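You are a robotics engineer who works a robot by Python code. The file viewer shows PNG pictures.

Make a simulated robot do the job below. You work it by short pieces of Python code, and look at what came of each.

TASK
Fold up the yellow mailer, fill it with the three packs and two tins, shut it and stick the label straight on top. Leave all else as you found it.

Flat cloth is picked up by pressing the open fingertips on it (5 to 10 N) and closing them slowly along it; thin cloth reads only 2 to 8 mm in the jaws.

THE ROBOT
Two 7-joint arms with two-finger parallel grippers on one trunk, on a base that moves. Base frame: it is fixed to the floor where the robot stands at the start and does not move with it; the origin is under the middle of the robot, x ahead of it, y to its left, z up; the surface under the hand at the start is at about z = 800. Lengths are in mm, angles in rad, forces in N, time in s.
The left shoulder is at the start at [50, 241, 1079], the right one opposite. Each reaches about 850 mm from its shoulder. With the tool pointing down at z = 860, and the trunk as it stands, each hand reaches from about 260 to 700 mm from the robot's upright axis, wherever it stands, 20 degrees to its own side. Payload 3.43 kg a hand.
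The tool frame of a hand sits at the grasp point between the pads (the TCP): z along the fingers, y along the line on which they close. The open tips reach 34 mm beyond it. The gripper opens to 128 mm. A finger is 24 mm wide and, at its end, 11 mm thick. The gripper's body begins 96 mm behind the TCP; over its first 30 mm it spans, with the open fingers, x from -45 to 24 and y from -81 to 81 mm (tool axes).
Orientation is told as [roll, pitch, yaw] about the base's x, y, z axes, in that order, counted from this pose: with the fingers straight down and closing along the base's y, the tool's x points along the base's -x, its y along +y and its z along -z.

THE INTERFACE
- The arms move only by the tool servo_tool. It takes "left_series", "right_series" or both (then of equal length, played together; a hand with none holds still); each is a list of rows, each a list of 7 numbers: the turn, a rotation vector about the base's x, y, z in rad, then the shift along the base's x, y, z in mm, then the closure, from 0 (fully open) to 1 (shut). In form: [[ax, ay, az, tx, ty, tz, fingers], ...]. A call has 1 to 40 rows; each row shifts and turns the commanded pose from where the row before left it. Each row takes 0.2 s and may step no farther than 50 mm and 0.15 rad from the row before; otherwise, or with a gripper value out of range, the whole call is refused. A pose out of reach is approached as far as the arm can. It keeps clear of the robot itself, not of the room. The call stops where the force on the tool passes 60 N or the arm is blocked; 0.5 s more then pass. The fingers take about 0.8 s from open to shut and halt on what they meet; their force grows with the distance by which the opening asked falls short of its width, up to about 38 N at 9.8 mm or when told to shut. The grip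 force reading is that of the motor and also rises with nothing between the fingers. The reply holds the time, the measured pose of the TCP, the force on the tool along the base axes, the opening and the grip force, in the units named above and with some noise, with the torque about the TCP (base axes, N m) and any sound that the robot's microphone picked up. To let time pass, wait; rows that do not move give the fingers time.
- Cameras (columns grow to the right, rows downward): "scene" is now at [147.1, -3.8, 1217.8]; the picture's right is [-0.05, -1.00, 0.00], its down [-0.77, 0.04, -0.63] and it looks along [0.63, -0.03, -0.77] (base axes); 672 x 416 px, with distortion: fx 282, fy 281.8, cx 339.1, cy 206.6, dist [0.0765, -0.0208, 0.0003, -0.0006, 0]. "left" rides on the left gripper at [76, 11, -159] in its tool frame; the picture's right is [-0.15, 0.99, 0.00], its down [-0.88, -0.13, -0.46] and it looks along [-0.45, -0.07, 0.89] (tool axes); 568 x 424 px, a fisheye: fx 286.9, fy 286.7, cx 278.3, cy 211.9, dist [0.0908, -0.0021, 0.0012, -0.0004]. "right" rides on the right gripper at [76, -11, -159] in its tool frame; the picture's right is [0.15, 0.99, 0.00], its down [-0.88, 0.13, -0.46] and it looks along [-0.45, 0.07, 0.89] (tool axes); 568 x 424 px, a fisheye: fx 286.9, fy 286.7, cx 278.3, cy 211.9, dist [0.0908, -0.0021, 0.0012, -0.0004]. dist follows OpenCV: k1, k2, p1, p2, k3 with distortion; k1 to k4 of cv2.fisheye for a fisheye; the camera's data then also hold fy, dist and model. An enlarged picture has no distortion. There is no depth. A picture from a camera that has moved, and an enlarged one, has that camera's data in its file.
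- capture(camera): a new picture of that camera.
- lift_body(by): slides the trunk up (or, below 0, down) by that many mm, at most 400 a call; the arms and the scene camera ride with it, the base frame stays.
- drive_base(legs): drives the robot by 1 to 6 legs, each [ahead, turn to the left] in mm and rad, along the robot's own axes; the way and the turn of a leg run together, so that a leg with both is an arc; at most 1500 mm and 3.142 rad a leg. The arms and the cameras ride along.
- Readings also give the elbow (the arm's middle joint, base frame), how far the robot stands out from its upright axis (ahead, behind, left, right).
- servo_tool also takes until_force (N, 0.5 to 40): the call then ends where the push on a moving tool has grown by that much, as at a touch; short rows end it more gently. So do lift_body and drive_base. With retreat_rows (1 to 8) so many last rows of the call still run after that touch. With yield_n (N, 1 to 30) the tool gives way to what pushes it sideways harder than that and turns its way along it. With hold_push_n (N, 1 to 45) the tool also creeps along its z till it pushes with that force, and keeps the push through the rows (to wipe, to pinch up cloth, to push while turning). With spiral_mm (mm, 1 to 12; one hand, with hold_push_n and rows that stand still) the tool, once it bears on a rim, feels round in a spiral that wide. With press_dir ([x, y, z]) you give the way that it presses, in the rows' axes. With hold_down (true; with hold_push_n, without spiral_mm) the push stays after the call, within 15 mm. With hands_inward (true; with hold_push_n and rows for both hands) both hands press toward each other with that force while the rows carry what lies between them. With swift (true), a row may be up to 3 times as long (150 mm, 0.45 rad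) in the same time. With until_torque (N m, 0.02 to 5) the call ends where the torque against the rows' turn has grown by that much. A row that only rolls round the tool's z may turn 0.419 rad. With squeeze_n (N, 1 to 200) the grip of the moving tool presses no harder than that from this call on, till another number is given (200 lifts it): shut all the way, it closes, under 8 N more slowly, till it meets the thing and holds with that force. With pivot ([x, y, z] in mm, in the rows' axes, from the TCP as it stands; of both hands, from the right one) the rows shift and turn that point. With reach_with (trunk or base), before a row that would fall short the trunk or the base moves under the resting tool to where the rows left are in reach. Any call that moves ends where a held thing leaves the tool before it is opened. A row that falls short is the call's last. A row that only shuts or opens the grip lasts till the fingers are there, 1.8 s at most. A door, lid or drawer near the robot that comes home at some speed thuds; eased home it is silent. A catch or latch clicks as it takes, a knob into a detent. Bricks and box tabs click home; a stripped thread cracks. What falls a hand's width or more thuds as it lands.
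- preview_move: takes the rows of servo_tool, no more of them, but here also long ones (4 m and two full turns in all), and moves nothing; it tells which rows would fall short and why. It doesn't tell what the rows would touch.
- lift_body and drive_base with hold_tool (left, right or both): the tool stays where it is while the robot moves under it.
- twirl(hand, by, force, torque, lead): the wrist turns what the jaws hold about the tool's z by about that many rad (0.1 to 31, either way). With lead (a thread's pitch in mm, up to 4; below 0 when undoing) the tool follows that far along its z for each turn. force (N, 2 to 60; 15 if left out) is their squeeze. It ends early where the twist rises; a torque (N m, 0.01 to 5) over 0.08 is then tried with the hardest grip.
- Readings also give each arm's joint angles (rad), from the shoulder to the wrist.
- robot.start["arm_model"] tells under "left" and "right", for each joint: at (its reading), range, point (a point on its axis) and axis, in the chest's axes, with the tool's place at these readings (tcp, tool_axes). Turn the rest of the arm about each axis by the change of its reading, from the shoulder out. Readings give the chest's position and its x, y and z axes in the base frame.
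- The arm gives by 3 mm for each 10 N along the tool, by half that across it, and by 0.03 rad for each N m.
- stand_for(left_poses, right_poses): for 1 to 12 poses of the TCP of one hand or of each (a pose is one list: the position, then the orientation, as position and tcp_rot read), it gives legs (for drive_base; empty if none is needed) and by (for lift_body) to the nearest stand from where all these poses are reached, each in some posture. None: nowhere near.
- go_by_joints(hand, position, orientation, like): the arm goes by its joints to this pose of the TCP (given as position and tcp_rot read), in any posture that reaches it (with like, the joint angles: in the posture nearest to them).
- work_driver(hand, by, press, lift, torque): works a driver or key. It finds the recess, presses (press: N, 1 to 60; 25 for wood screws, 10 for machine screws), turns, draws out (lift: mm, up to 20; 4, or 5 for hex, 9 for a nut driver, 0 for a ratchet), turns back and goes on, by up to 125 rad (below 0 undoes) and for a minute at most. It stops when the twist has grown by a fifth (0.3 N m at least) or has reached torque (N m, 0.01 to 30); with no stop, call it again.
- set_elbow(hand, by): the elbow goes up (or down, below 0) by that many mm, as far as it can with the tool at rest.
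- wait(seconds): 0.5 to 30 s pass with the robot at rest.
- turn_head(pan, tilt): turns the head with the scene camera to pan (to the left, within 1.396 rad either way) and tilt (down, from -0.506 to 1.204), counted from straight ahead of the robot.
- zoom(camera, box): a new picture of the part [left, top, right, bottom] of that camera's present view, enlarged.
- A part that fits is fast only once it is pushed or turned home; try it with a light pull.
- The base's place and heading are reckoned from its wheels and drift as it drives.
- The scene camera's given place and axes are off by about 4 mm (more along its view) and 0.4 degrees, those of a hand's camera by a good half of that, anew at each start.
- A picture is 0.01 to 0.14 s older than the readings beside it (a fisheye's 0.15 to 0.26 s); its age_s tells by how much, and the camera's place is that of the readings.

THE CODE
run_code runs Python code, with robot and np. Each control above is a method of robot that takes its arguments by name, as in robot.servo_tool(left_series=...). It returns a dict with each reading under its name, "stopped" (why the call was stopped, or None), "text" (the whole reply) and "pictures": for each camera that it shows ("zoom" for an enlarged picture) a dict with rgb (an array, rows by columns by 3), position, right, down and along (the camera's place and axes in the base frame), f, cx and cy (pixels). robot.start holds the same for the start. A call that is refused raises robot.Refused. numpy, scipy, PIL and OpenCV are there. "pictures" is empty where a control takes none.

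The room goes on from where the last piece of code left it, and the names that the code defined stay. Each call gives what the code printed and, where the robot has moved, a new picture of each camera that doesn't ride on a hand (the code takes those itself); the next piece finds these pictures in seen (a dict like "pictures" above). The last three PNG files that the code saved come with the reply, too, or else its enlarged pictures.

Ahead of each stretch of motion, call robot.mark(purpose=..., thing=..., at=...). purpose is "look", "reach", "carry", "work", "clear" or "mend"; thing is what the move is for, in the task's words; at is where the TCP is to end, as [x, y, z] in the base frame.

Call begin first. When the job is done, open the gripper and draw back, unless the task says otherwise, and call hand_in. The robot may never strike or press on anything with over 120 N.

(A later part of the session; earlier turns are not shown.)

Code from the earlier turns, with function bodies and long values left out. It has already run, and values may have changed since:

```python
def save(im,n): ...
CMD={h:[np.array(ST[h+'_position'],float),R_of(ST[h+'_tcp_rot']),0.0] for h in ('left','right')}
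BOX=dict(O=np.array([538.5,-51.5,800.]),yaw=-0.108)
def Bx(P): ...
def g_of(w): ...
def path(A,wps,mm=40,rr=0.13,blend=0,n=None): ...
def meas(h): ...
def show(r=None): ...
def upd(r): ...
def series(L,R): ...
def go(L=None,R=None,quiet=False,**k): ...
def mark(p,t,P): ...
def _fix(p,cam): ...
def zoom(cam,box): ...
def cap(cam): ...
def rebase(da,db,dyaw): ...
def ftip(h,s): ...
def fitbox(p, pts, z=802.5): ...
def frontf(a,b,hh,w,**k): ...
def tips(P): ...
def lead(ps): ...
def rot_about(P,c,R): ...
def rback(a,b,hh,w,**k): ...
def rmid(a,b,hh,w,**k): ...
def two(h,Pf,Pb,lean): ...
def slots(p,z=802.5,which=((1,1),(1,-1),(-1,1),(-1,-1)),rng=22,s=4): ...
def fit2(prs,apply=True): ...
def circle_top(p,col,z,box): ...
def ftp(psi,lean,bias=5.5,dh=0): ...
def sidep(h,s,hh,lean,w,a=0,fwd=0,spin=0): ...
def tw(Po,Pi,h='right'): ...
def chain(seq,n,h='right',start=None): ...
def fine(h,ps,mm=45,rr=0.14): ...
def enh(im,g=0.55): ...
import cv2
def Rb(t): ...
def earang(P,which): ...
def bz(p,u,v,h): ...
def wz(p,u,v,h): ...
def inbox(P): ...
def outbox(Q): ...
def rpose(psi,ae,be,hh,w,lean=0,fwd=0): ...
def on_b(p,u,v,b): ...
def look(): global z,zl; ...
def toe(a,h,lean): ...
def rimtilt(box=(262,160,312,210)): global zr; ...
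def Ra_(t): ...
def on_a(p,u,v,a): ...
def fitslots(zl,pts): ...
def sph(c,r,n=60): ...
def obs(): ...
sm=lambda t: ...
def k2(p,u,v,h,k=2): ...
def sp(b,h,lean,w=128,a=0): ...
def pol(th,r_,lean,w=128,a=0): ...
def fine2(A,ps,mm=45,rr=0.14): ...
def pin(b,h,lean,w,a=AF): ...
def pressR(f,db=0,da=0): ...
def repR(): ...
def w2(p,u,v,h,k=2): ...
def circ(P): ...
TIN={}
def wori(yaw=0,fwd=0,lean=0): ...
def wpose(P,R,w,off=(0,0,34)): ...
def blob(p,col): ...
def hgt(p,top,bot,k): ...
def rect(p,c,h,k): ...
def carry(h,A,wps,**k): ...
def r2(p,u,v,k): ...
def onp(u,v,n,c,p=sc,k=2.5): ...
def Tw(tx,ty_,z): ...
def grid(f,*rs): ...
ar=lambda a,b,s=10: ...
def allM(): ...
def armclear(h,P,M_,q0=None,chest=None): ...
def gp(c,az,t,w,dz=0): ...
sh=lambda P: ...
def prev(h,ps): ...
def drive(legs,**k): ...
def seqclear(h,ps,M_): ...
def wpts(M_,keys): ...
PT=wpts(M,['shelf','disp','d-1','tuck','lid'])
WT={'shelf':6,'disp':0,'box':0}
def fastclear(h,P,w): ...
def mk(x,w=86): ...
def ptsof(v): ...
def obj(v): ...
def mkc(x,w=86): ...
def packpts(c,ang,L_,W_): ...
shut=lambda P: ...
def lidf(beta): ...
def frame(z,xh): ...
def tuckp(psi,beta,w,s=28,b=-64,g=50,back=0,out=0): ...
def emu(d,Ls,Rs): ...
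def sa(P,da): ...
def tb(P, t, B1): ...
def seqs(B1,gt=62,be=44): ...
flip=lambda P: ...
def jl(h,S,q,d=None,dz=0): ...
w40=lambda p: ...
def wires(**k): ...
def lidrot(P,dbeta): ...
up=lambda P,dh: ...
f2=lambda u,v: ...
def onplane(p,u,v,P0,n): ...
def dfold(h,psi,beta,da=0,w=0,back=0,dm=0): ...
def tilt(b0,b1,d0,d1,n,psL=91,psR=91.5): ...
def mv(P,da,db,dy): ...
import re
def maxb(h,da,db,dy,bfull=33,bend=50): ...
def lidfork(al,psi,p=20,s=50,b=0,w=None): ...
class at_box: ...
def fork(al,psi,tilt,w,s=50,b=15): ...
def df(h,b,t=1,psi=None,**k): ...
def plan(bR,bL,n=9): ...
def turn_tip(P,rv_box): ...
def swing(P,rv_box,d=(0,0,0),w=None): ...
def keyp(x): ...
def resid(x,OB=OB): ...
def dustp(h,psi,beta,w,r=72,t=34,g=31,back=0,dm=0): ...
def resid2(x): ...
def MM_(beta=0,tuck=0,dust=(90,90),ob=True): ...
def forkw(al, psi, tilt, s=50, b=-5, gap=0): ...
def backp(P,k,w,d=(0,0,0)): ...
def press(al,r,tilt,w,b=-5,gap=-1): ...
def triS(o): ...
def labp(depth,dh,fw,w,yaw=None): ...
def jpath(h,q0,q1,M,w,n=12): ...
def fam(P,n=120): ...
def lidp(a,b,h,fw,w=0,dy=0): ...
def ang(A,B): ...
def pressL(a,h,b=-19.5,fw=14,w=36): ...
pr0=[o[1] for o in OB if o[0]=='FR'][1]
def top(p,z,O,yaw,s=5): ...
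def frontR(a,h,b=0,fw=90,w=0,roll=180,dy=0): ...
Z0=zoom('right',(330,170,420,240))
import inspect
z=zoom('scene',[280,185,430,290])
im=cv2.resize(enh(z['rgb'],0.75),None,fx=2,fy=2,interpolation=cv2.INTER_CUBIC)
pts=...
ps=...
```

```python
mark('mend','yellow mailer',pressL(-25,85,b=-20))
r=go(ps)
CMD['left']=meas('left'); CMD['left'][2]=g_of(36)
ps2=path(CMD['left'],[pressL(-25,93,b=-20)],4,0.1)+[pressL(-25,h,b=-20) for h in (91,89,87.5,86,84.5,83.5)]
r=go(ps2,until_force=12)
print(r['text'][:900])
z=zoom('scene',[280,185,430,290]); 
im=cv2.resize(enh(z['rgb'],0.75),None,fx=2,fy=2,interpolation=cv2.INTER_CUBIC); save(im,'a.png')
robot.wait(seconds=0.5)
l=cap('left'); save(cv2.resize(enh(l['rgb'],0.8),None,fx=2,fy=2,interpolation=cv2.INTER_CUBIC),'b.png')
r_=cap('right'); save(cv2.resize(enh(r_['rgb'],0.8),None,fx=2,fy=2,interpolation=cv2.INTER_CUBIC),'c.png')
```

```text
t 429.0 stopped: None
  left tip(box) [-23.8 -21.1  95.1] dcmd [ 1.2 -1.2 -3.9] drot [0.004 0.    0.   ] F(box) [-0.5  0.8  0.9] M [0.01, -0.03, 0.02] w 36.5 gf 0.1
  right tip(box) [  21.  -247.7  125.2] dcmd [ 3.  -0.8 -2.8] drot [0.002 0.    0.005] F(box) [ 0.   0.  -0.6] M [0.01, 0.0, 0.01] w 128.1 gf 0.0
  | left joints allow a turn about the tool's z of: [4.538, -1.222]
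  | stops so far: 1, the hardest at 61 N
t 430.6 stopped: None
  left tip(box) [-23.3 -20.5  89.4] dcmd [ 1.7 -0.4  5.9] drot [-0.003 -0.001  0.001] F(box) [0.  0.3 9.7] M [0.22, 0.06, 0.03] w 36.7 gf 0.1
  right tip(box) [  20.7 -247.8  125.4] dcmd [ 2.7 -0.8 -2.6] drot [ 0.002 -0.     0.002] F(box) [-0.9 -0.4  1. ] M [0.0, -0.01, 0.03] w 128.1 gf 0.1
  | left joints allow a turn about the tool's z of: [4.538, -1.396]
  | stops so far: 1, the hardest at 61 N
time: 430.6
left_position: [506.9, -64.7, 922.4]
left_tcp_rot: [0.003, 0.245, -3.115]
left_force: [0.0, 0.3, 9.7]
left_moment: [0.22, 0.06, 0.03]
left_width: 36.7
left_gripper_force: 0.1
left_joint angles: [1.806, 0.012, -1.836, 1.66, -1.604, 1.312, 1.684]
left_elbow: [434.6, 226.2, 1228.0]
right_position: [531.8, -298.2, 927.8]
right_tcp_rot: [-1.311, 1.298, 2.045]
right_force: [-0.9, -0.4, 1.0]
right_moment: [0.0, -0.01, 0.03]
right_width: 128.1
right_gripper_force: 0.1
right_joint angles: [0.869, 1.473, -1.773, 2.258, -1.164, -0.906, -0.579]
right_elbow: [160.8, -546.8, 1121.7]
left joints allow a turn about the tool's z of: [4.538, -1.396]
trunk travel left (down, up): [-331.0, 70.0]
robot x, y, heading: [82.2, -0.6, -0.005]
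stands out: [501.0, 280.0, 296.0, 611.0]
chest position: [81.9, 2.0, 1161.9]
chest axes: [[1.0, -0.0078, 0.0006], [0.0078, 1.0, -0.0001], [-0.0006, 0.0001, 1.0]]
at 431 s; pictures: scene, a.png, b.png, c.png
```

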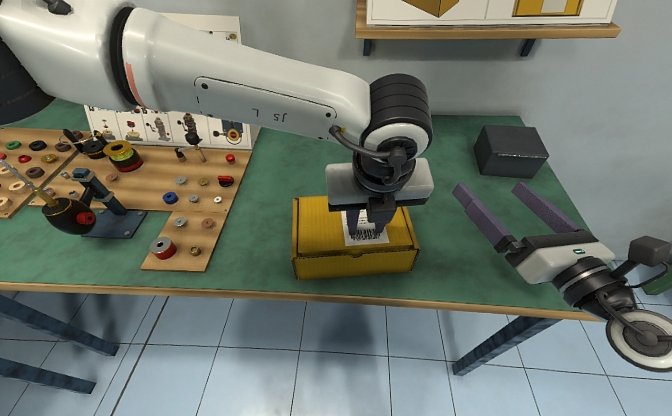

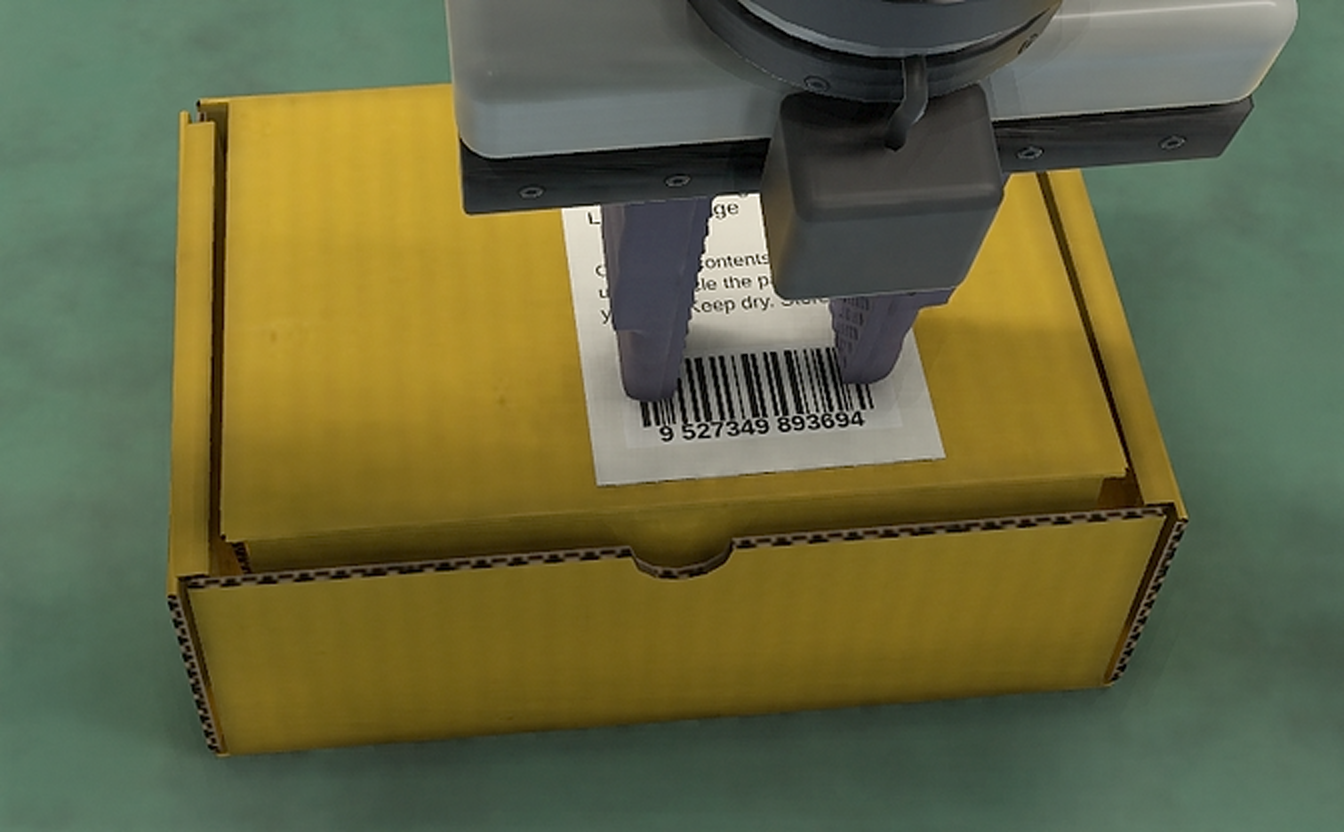

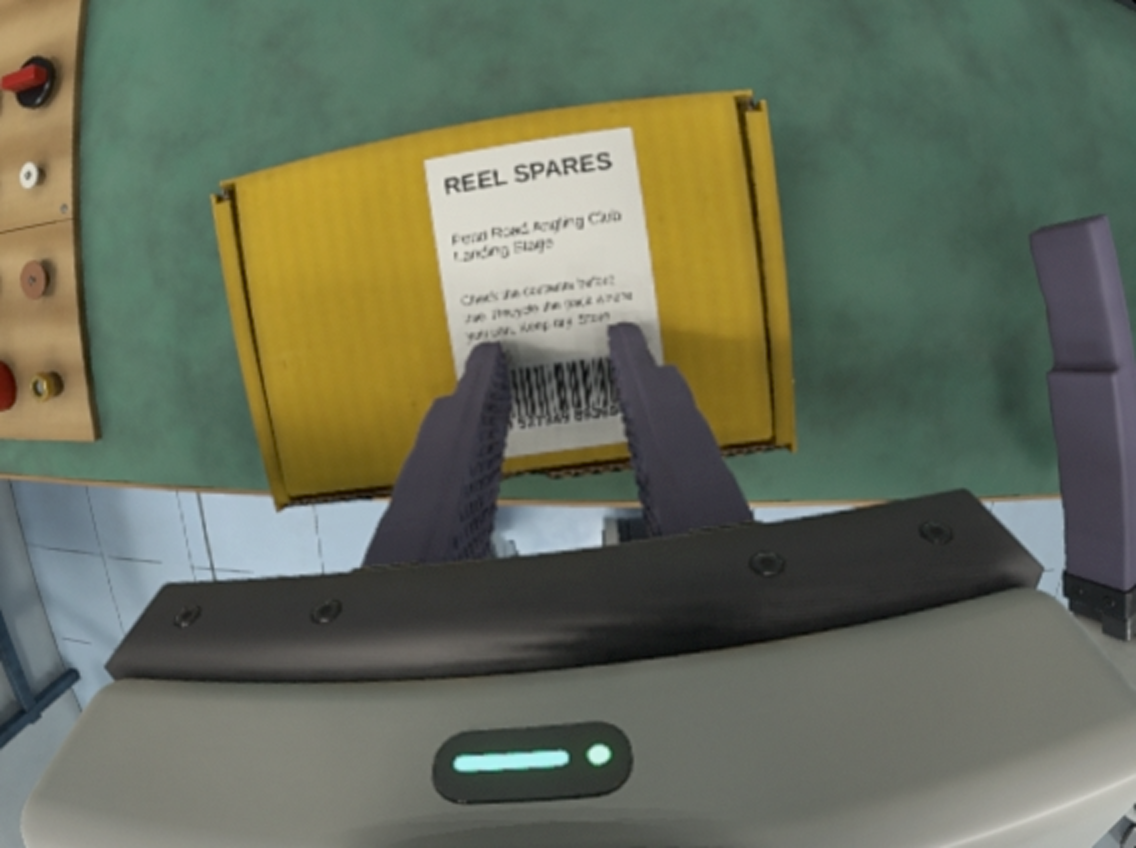

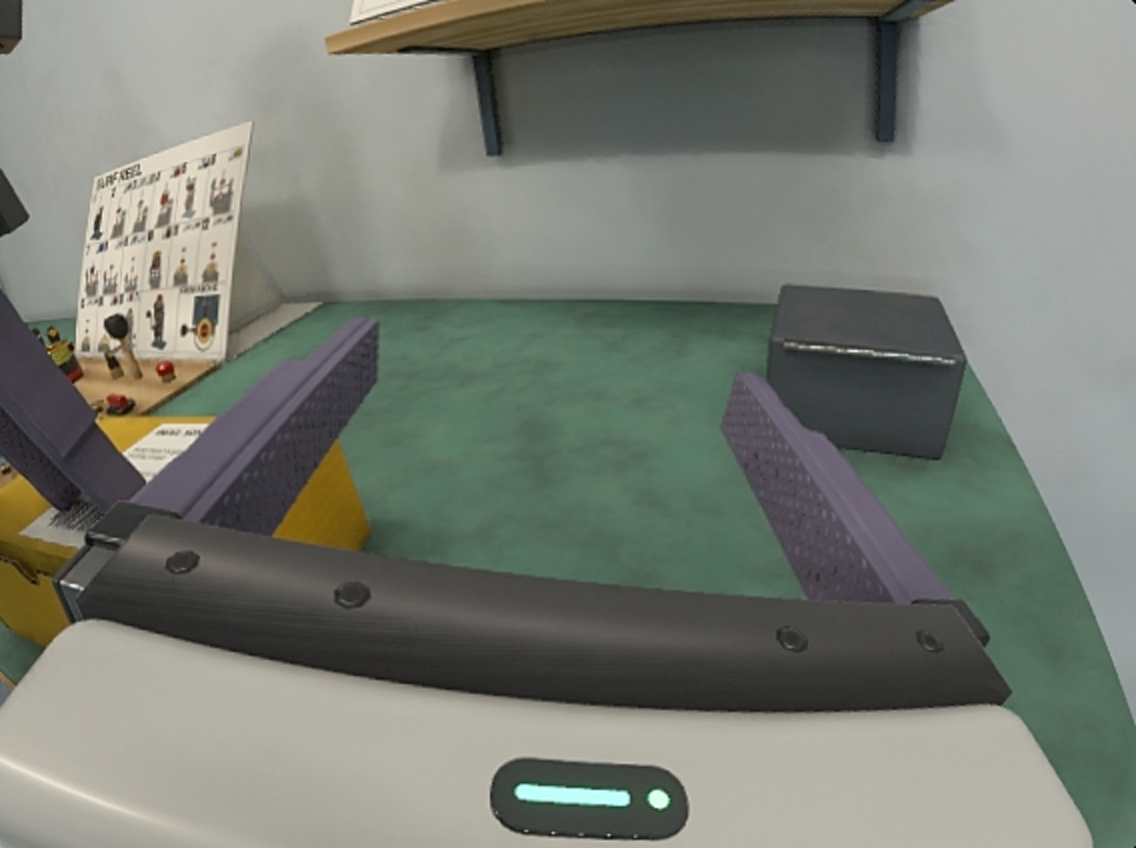

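```python
CMD['left']=meas('left'); CMD['left'][2]=g_of(36)
P0=CMD['left']
ps3=[[P0[0]+np.array([0,0,-1.5*k]),P0[1],P0[2]] for k in range(1,4)]
r=go(ps3,until_force=10)
r=upd(robot.wait(seconds=0.5)); show(r)
z=zoom('scene',[280,185,430,290]); 
im=cv2.resize(enh(z['rgb'],0.75),None,fx=2,fy=2,interpolation=cv2.INTER_CUBIC); save(im,'a.png')
```

```text
t 432.6 stopped: stopped in row 3 (left hand): the force on the tool changed by as much as was asked; the commanded pose now lies on the row's line, as far along as the tool got
  left tip(box) [-22.1 -20.1  89.6] dcmd [0. 0. 0.] drot [0. 0. 0.] F(box) [0.8 0.8 3.5] M [0.05, -0.04, 0.04] w 36.3 gf 0.0
  right tip(box) [  20.9 -247.8  125.4] dcmd [ 2.9 -0.8 -2.6] drot [0.003 0.001 0.001] F(box) [ 0.1 -1.  -0.3] M [0.01, 0.01, 0.02] w 128.1 gf 0.0
  | left joints allow a turn about the tool's z of: [4.538, -1.396]
  | stops so far: 1, the hardest at 61 N
  | stopped in row 3 (left hand): the force on the tool changed by as much as was asked; the commanded pose now lies on the row's line, as far along as the tool got
t 433.2 stopped: None
  left tip(box) [-22.2 -20.1  89.6] dcmd [-0.2  0.   0. ] drot [ 0.    -0.002 -0.   ] F(box) [ 1.6 -0.4  1.5] M [0.09, -0.04, -0.04] w 36.4 gf 0.1
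  right tip(box) [  21.1 -247.9  125.4] dcmd [ 3.1 -0.9 -2.6] drot [0.003 0.001 0.001] F(box) [-0.4  0.1  0. ] M [-0.01, 0.0, 0.02] w 128.1 gf 0.0
  | stops so far: 1, the hardest at 61 N
at 433 s; pictures: scene, a.png
```

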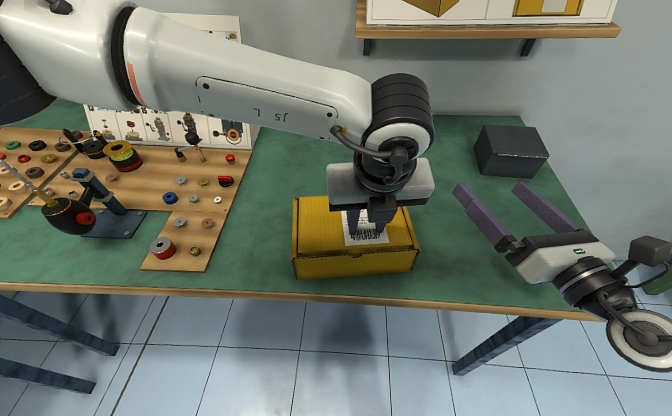

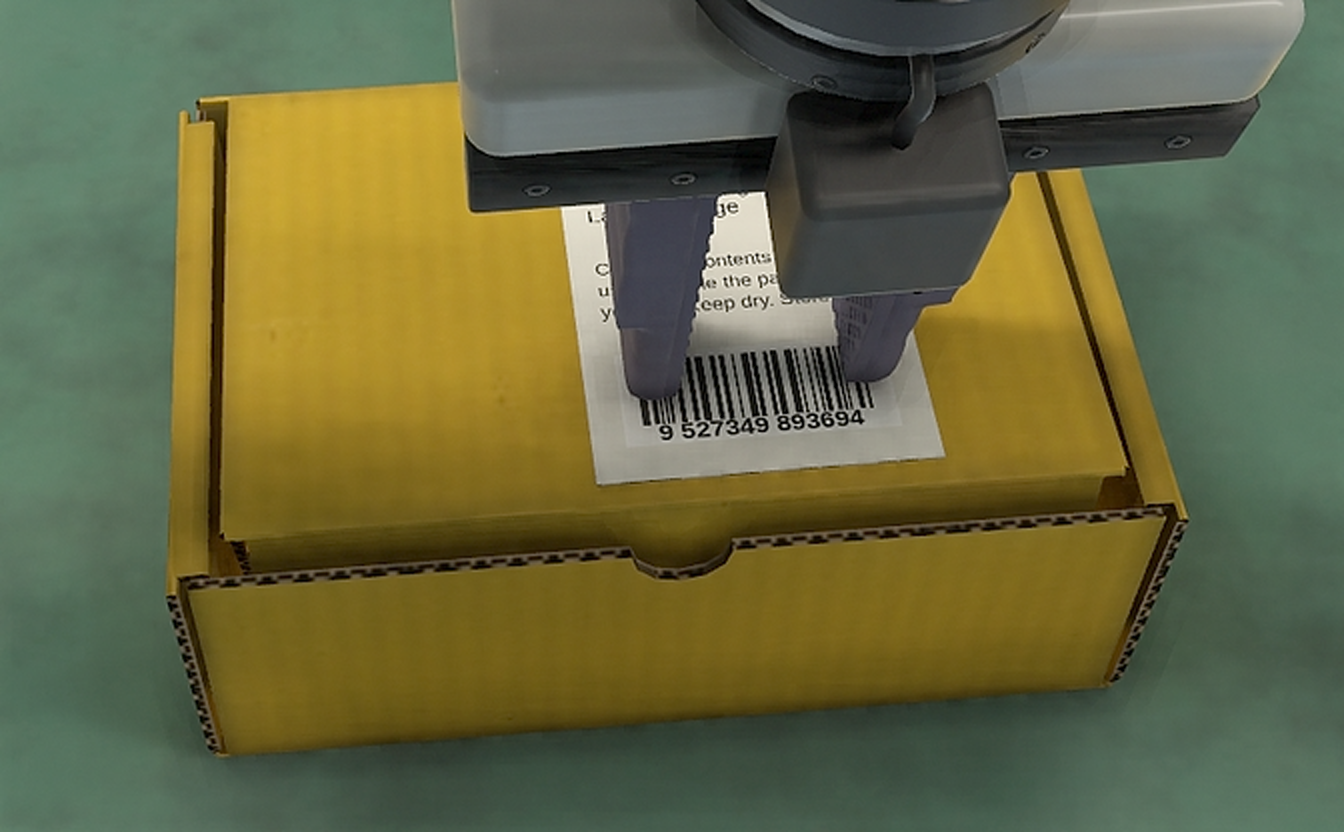

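```python
G=globals()
names=[k for k,v in G.items() if isinstance(v,dict) and 'rgb' in v]
th=[]
for k in names:
    im=cv2.resize(enh(G[k]['rgb'],0.8),(210,140),interpolation=cv2.INTER_AREA).copy()
    cv2.putText(im,k,(3,16),cv2.FONT_HERSHEY_SIMPLEX,0.6,(255,0,0),2); th.append(im)
while len(th)%8: th.append(np.zeros_like(th[0]))
M=np.vstack([np.hstack(th[i:i+8]) for i in range(0,len(th),8)]); save(M,'a.png')
print(TIN); print(PT if len(str(PT))<1500 else list(PT)); print(WT if len(str(WT))<1000 else list(WT))
```

```text
{'red': (np.float64(-0.06230270270278826), np.float64(9.0), array([ 524.15514673, -376.39693082]), np.float64(20.774936990972172), np.float64(0.4440140869769067)), 'blue': (np.float64(0.07719206402741463), np.float64(9.0), array([ 432.87110261, -414.77863521]), np.float64(22.8376626927304), np.float64(0.41122168084955035))}
['shelf', 'disp', 'box']
{'shelf': 6, 'disp': 0, 'box': 0}
at 433 s; pictures: a.png
```

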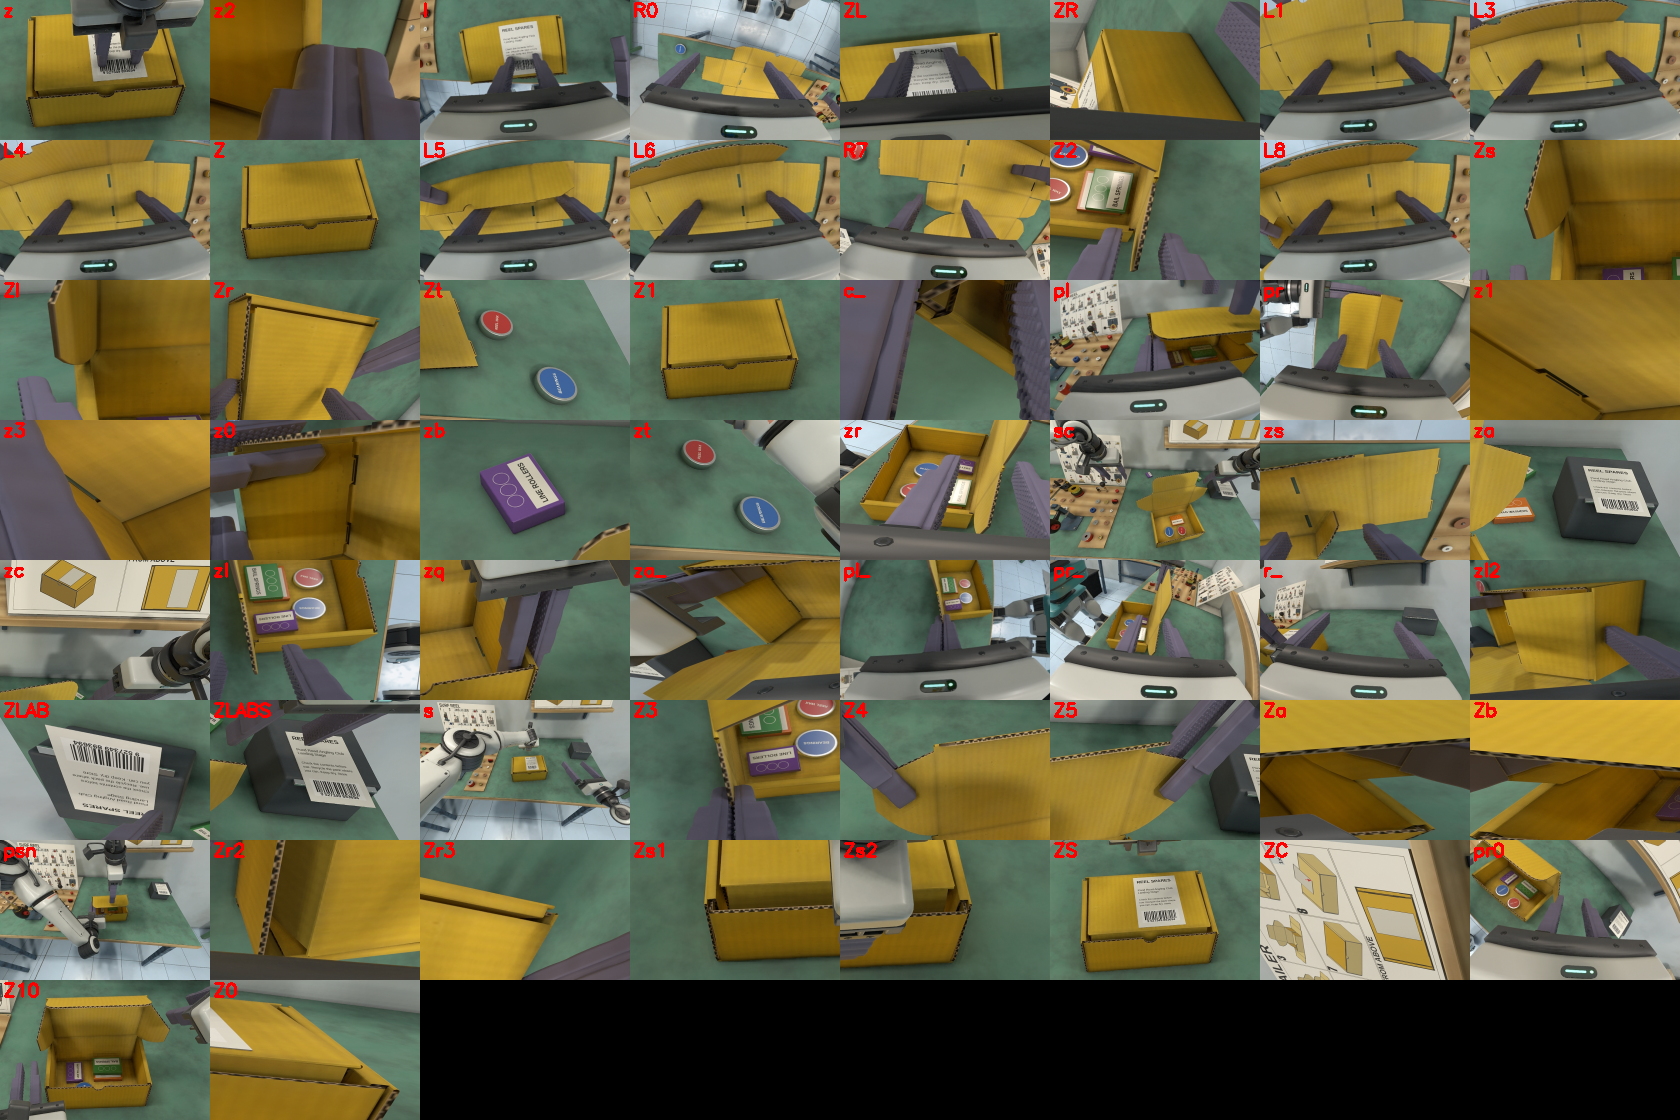

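```python
save(cv2.resize(enh(pr0['rgb'][20:260,40:330],0.7),None,fx=4,fy=4,interpolation=cv2.INTER_CUBIC),'a.png')
save(np.hstack([cv2.resize(enh(G[k]['rgb'],0.7),(672,450),interpolation=cv2.INTER_CUBIC) for k in ('Z10','zl')]),'b.png')
save(cv2.resize(enh(Z0['rgb'],0.7),None,fx=2,fy=2,interpolation=cv2.INTER_CUBIC),'c.png')
```

```text
at 433 s; pictures: a.png, b.png, c.png
```

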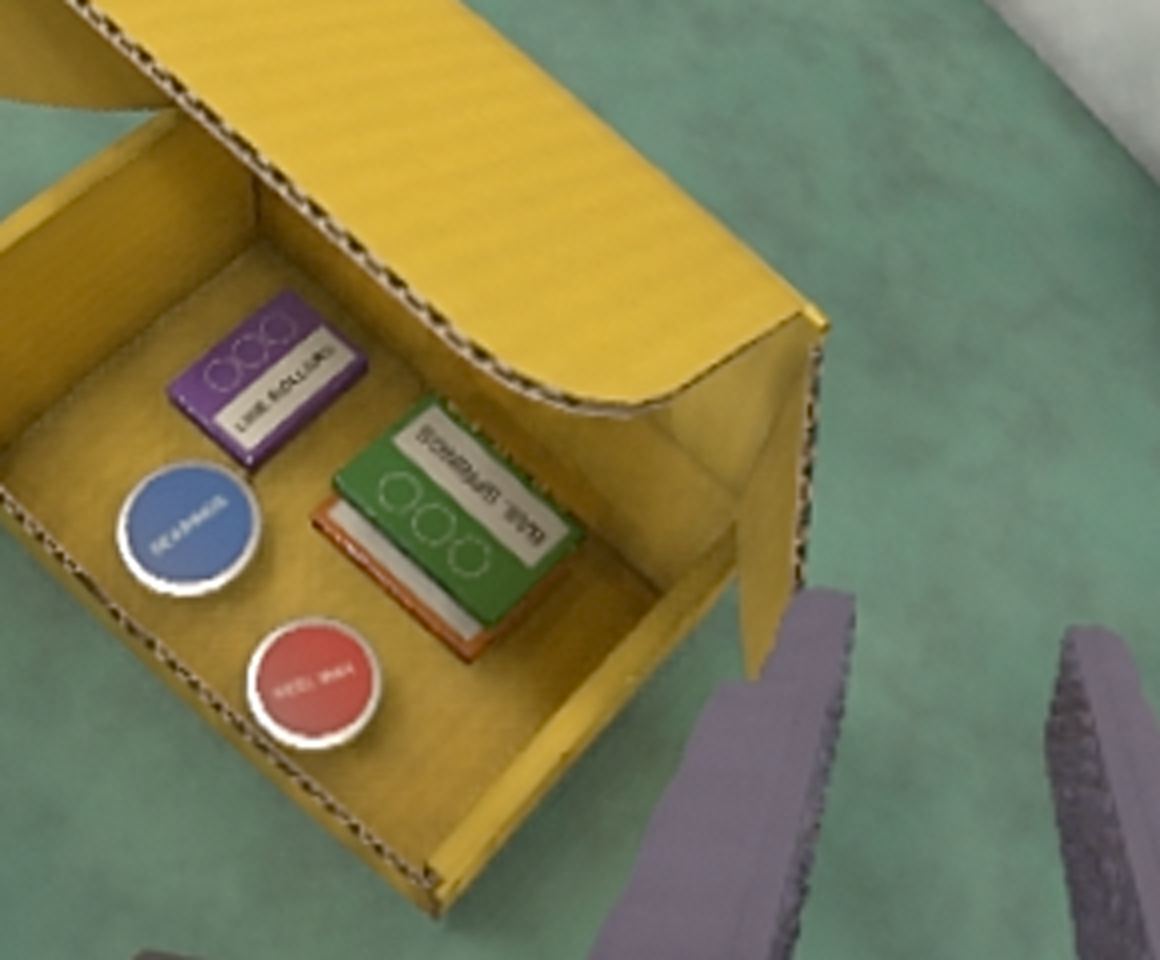

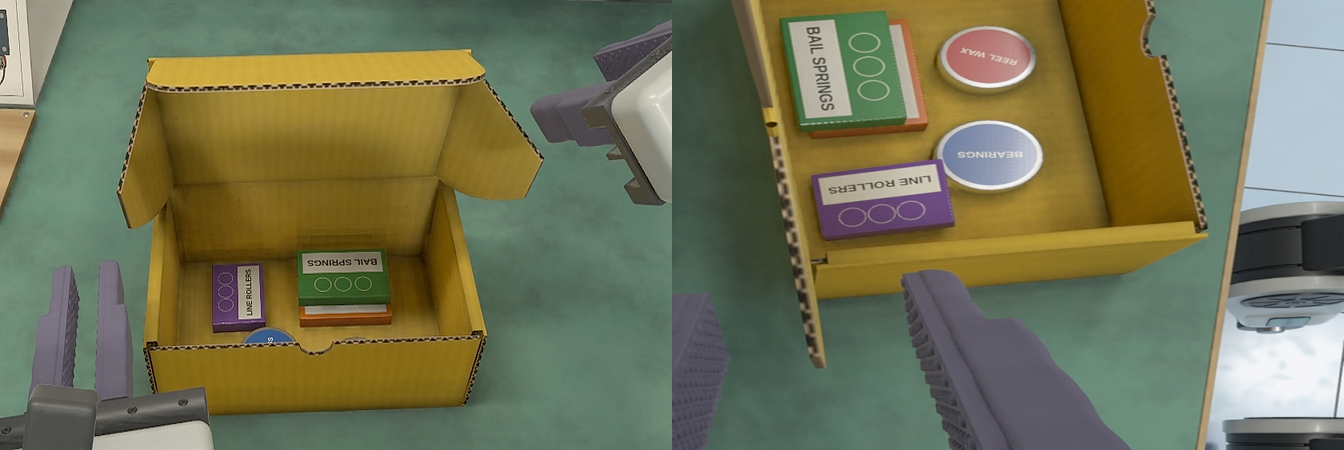

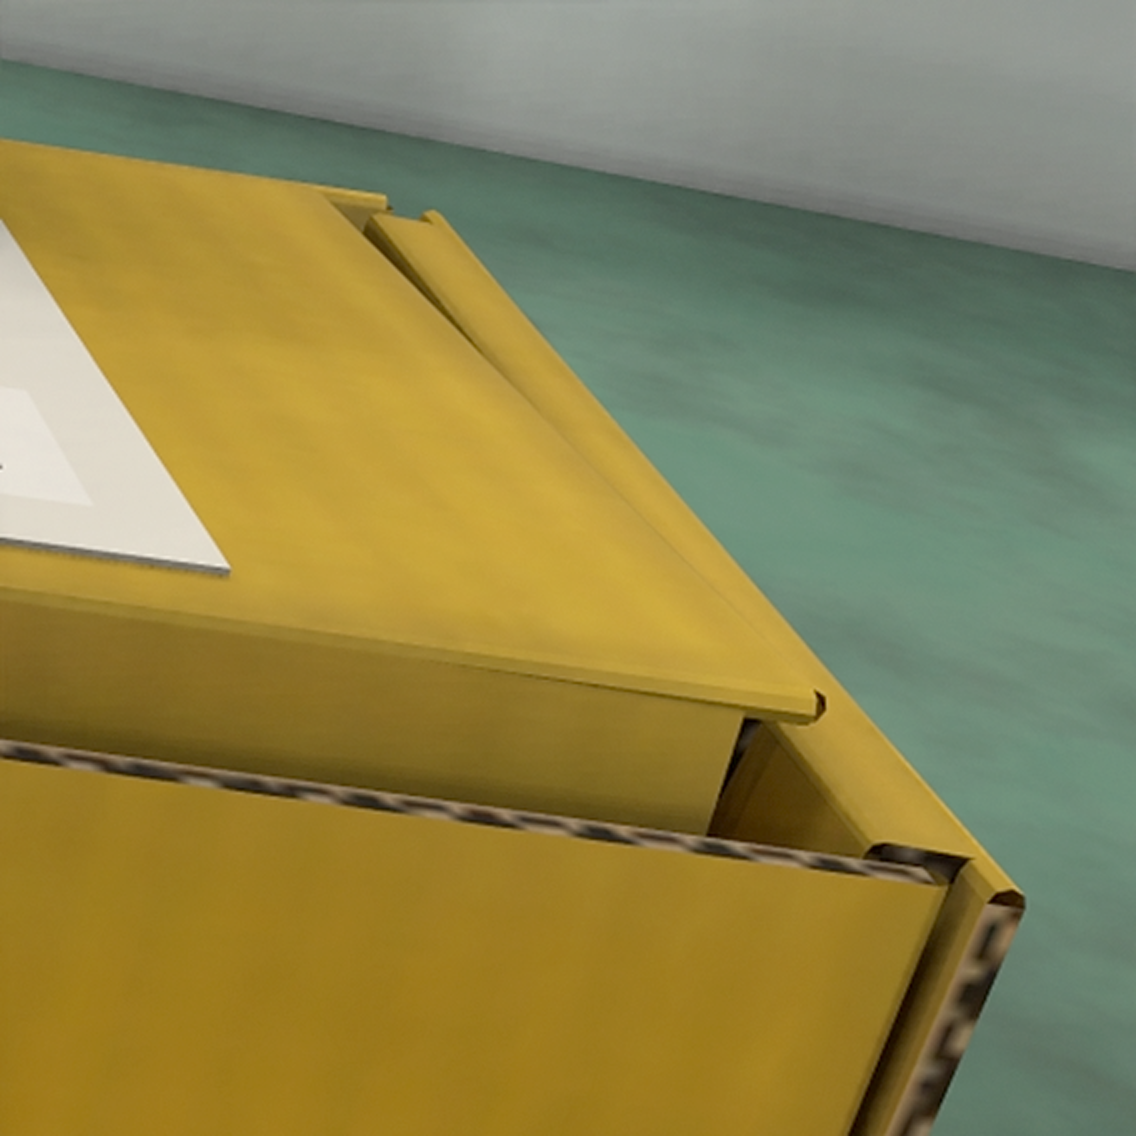

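```python
import linecache
print(pressL.__code__.co_filename, frontR.__code__.co_filename)
fn=inspect.currentframe().f_code.co_filename; print(fn)
stem=re.sub(r'\d+','#',fn)
ks=[k for k in linecache.cache if re.sub(r'\d+','#',k)==stem]
ks.sort(key=lambda k:int(re.findall(r'\d+',k)[-1]))
print(len(ks),ks[-3:])
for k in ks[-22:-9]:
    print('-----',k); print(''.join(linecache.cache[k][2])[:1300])
```

```text
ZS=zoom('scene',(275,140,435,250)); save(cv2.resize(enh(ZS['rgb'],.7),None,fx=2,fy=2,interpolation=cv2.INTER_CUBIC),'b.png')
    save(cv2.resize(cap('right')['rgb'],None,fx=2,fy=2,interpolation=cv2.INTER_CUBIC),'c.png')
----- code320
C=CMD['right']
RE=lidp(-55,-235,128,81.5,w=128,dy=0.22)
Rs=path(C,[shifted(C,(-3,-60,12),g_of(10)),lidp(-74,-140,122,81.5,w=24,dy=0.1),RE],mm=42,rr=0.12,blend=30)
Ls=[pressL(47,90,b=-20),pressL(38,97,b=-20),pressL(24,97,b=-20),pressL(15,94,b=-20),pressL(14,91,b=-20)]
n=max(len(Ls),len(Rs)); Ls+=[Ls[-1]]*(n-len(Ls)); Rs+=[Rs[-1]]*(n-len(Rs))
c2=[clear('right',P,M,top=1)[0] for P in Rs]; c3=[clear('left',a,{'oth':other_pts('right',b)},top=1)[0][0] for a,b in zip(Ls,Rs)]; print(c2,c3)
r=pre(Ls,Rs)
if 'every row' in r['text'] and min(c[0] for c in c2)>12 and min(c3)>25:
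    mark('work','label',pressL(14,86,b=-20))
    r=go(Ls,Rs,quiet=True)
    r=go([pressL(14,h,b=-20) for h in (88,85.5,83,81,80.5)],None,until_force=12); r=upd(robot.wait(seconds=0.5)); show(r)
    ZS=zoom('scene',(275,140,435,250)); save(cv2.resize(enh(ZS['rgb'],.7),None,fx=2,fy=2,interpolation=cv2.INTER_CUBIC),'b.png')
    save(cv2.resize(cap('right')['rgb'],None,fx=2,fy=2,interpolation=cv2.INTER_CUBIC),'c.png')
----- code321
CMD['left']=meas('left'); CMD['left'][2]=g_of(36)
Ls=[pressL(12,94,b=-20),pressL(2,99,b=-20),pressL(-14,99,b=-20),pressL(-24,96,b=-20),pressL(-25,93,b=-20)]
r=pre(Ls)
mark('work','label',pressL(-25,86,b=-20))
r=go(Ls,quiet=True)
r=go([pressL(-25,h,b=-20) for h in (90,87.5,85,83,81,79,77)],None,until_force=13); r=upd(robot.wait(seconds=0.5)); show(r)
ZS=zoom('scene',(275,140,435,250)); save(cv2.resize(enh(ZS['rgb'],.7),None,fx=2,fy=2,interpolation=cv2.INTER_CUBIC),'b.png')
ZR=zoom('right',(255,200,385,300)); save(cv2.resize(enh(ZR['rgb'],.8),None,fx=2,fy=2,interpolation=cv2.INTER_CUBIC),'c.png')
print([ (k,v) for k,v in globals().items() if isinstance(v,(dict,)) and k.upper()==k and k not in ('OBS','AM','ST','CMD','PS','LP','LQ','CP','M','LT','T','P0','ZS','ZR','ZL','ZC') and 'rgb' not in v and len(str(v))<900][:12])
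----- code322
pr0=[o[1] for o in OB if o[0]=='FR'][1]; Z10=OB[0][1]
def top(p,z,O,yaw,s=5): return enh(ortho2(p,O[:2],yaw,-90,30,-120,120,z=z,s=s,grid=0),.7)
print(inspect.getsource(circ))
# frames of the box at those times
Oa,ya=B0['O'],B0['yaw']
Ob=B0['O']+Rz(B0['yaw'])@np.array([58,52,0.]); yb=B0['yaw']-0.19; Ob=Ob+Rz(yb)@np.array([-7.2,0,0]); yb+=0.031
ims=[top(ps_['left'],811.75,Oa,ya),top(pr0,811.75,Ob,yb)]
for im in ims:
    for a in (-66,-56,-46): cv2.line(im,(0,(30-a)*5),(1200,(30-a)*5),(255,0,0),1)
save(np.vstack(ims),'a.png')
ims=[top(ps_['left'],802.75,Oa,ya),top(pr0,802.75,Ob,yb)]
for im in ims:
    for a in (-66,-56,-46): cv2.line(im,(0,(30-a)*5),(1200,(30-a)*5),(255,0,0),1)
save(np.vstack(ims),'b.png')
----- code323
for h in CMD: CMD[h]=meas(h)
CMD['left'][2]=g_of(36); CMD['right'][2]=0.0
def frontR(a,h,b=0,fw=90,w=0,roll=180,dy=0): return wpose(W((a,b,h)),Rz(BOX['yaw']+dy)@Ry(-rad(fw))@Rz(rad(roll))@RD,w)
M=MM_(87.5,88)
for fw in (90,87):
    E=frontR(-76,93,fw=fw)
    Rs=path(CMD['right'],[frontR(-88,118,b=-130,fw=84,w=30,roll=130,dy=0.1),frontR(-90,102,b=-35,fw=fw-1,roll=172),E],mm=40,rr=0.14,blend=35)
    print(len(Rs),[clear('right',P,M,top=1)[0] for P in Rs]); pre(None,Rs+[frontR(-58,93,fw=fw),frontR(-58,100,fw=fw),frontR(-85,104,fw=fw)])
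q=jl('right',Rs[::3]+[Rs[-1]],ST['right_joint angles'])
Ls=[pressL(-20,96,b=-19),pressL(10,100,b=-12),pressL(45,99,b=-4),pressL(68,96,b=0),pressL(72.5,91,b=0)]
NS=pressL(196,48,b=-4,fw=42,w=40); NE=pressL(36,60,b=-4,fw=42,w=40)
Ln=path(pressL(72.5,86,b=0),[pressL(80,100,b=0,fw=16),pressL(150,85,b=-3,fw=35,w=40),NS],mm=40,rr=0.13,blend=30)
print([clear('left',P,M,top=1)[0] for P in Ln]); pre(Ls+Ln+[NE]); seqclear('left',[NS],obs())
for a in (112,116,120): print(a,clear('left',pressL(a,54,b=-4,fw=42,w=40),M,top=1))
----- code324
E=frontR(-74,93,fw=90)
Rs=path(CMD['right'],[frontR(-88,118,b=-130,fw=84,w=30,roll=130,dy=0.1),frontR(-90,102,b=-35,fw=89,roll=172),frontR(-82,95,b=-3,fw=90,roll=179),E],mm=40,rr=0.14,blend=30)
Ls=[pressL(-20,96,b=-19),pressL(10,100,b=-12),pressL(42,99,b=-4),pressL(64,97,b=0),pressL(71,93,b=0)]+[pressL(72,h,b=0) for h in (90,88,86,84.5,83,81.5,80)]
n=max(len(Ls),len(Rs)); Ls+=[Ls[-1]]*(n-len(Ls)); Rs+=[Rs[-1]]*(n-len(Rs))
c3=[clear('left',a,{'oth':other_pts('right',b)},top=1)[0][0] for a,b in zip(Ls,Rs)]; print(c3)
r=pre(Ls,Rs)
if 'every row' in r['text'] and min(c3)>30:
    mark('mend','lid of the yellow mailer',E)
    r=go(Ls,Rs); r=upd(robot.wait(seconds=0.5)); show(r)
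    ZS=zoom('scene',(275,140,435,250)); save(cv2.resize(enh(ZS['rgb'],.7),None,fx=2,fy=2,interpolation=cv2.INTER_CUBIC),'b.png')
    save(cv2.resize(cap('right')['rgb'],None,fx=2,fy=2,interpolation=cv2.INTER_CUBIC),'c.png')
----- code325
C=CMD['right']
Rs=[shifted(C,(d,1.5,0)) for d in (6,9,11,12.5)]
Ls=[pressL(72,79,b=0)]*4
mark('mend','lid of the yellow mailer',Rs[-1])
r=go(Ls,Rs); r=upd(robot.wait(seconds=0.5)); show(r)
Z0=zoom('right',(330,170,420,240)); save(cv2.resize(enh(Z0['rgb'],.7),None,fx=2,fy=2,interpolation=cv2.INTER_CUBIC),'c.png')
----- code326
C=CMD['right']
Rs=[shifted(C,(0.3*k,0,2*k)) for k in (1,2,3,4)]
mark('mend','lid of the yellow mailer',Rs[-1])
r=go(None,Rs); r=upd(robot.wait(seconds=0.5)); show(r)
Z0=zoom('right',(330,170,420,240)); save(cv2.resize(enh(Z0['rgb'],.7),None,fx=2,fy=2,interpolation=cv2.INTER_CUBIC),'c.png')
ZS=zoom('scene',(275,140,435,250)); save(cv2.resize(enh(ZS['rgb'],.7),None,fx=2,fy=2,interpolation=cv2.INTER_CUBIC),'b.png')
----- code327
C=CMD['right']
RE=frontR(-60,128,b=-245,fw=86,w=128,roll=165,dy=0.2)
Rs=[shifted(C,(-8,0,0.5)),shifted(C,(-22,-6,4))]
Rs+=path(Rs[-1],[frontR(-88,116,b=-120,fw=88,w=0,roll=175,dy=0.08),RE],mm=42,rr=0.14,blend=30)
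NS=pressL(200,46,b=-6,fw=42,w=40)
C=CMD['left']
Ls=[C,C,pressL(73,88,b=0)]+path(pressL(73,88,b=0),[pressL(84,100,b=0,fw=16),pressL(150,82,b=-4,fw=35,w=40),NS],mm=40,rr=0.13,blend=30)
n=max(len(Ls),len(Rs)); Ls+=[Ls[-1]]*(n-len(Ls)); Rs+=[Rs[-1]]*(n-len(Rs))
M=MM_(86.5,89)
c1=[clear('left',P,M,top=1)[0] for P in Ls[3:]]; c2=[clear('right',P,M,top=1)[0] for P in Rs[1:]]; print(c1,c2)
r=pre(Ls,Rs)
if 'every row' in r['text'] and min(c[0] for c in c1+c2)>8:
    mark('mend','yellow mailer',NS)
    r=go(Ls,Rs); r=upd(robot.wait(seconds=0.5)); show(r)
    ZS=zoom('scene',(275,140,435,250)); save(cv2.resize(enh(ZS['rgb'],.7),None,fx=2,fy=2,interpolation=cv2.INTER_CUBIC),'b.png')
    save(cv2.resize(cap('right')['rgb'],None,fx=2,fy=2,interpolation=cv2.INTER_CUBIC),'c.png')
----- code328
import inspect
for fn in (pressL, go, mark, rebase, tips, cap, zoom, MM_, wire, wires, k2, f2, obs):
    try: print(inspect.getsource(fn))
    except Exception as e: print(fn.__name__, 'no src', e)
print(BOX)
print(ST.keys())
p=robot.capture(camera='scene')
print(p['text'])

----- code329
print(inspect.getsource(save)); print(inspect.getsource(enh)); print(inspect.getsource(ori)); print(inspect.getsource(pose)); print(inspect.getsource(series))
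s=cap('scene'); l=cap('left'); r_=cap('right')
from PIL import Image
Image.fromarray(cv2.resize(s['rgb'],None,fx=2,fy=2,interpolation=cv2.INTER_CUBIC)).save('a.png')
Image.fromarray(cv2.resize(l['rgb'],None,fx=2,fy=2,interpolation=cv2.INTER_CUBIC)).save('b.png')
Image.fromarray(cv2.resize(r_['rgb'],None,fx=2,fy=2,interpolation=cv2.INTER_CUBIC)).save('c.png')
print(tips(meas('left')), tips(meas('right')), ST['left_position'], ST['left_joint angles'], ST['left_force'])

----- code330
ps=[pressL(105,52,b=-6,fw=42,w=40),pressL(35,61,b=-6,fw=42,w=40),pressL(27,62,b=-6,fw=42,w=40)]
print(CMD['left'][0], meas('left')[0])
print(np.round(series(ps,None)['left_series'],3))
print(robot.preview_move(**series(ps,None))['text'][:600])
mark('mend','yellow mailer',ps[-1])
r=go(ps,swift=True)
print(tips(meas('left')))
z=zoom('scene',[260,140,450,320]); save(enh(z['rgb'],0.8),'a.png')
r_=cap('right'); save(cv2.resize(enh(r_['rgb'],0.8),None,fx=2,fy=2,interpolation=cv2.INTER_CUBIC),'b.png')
at 433 s; pictures: none, as the robot has not moved
```

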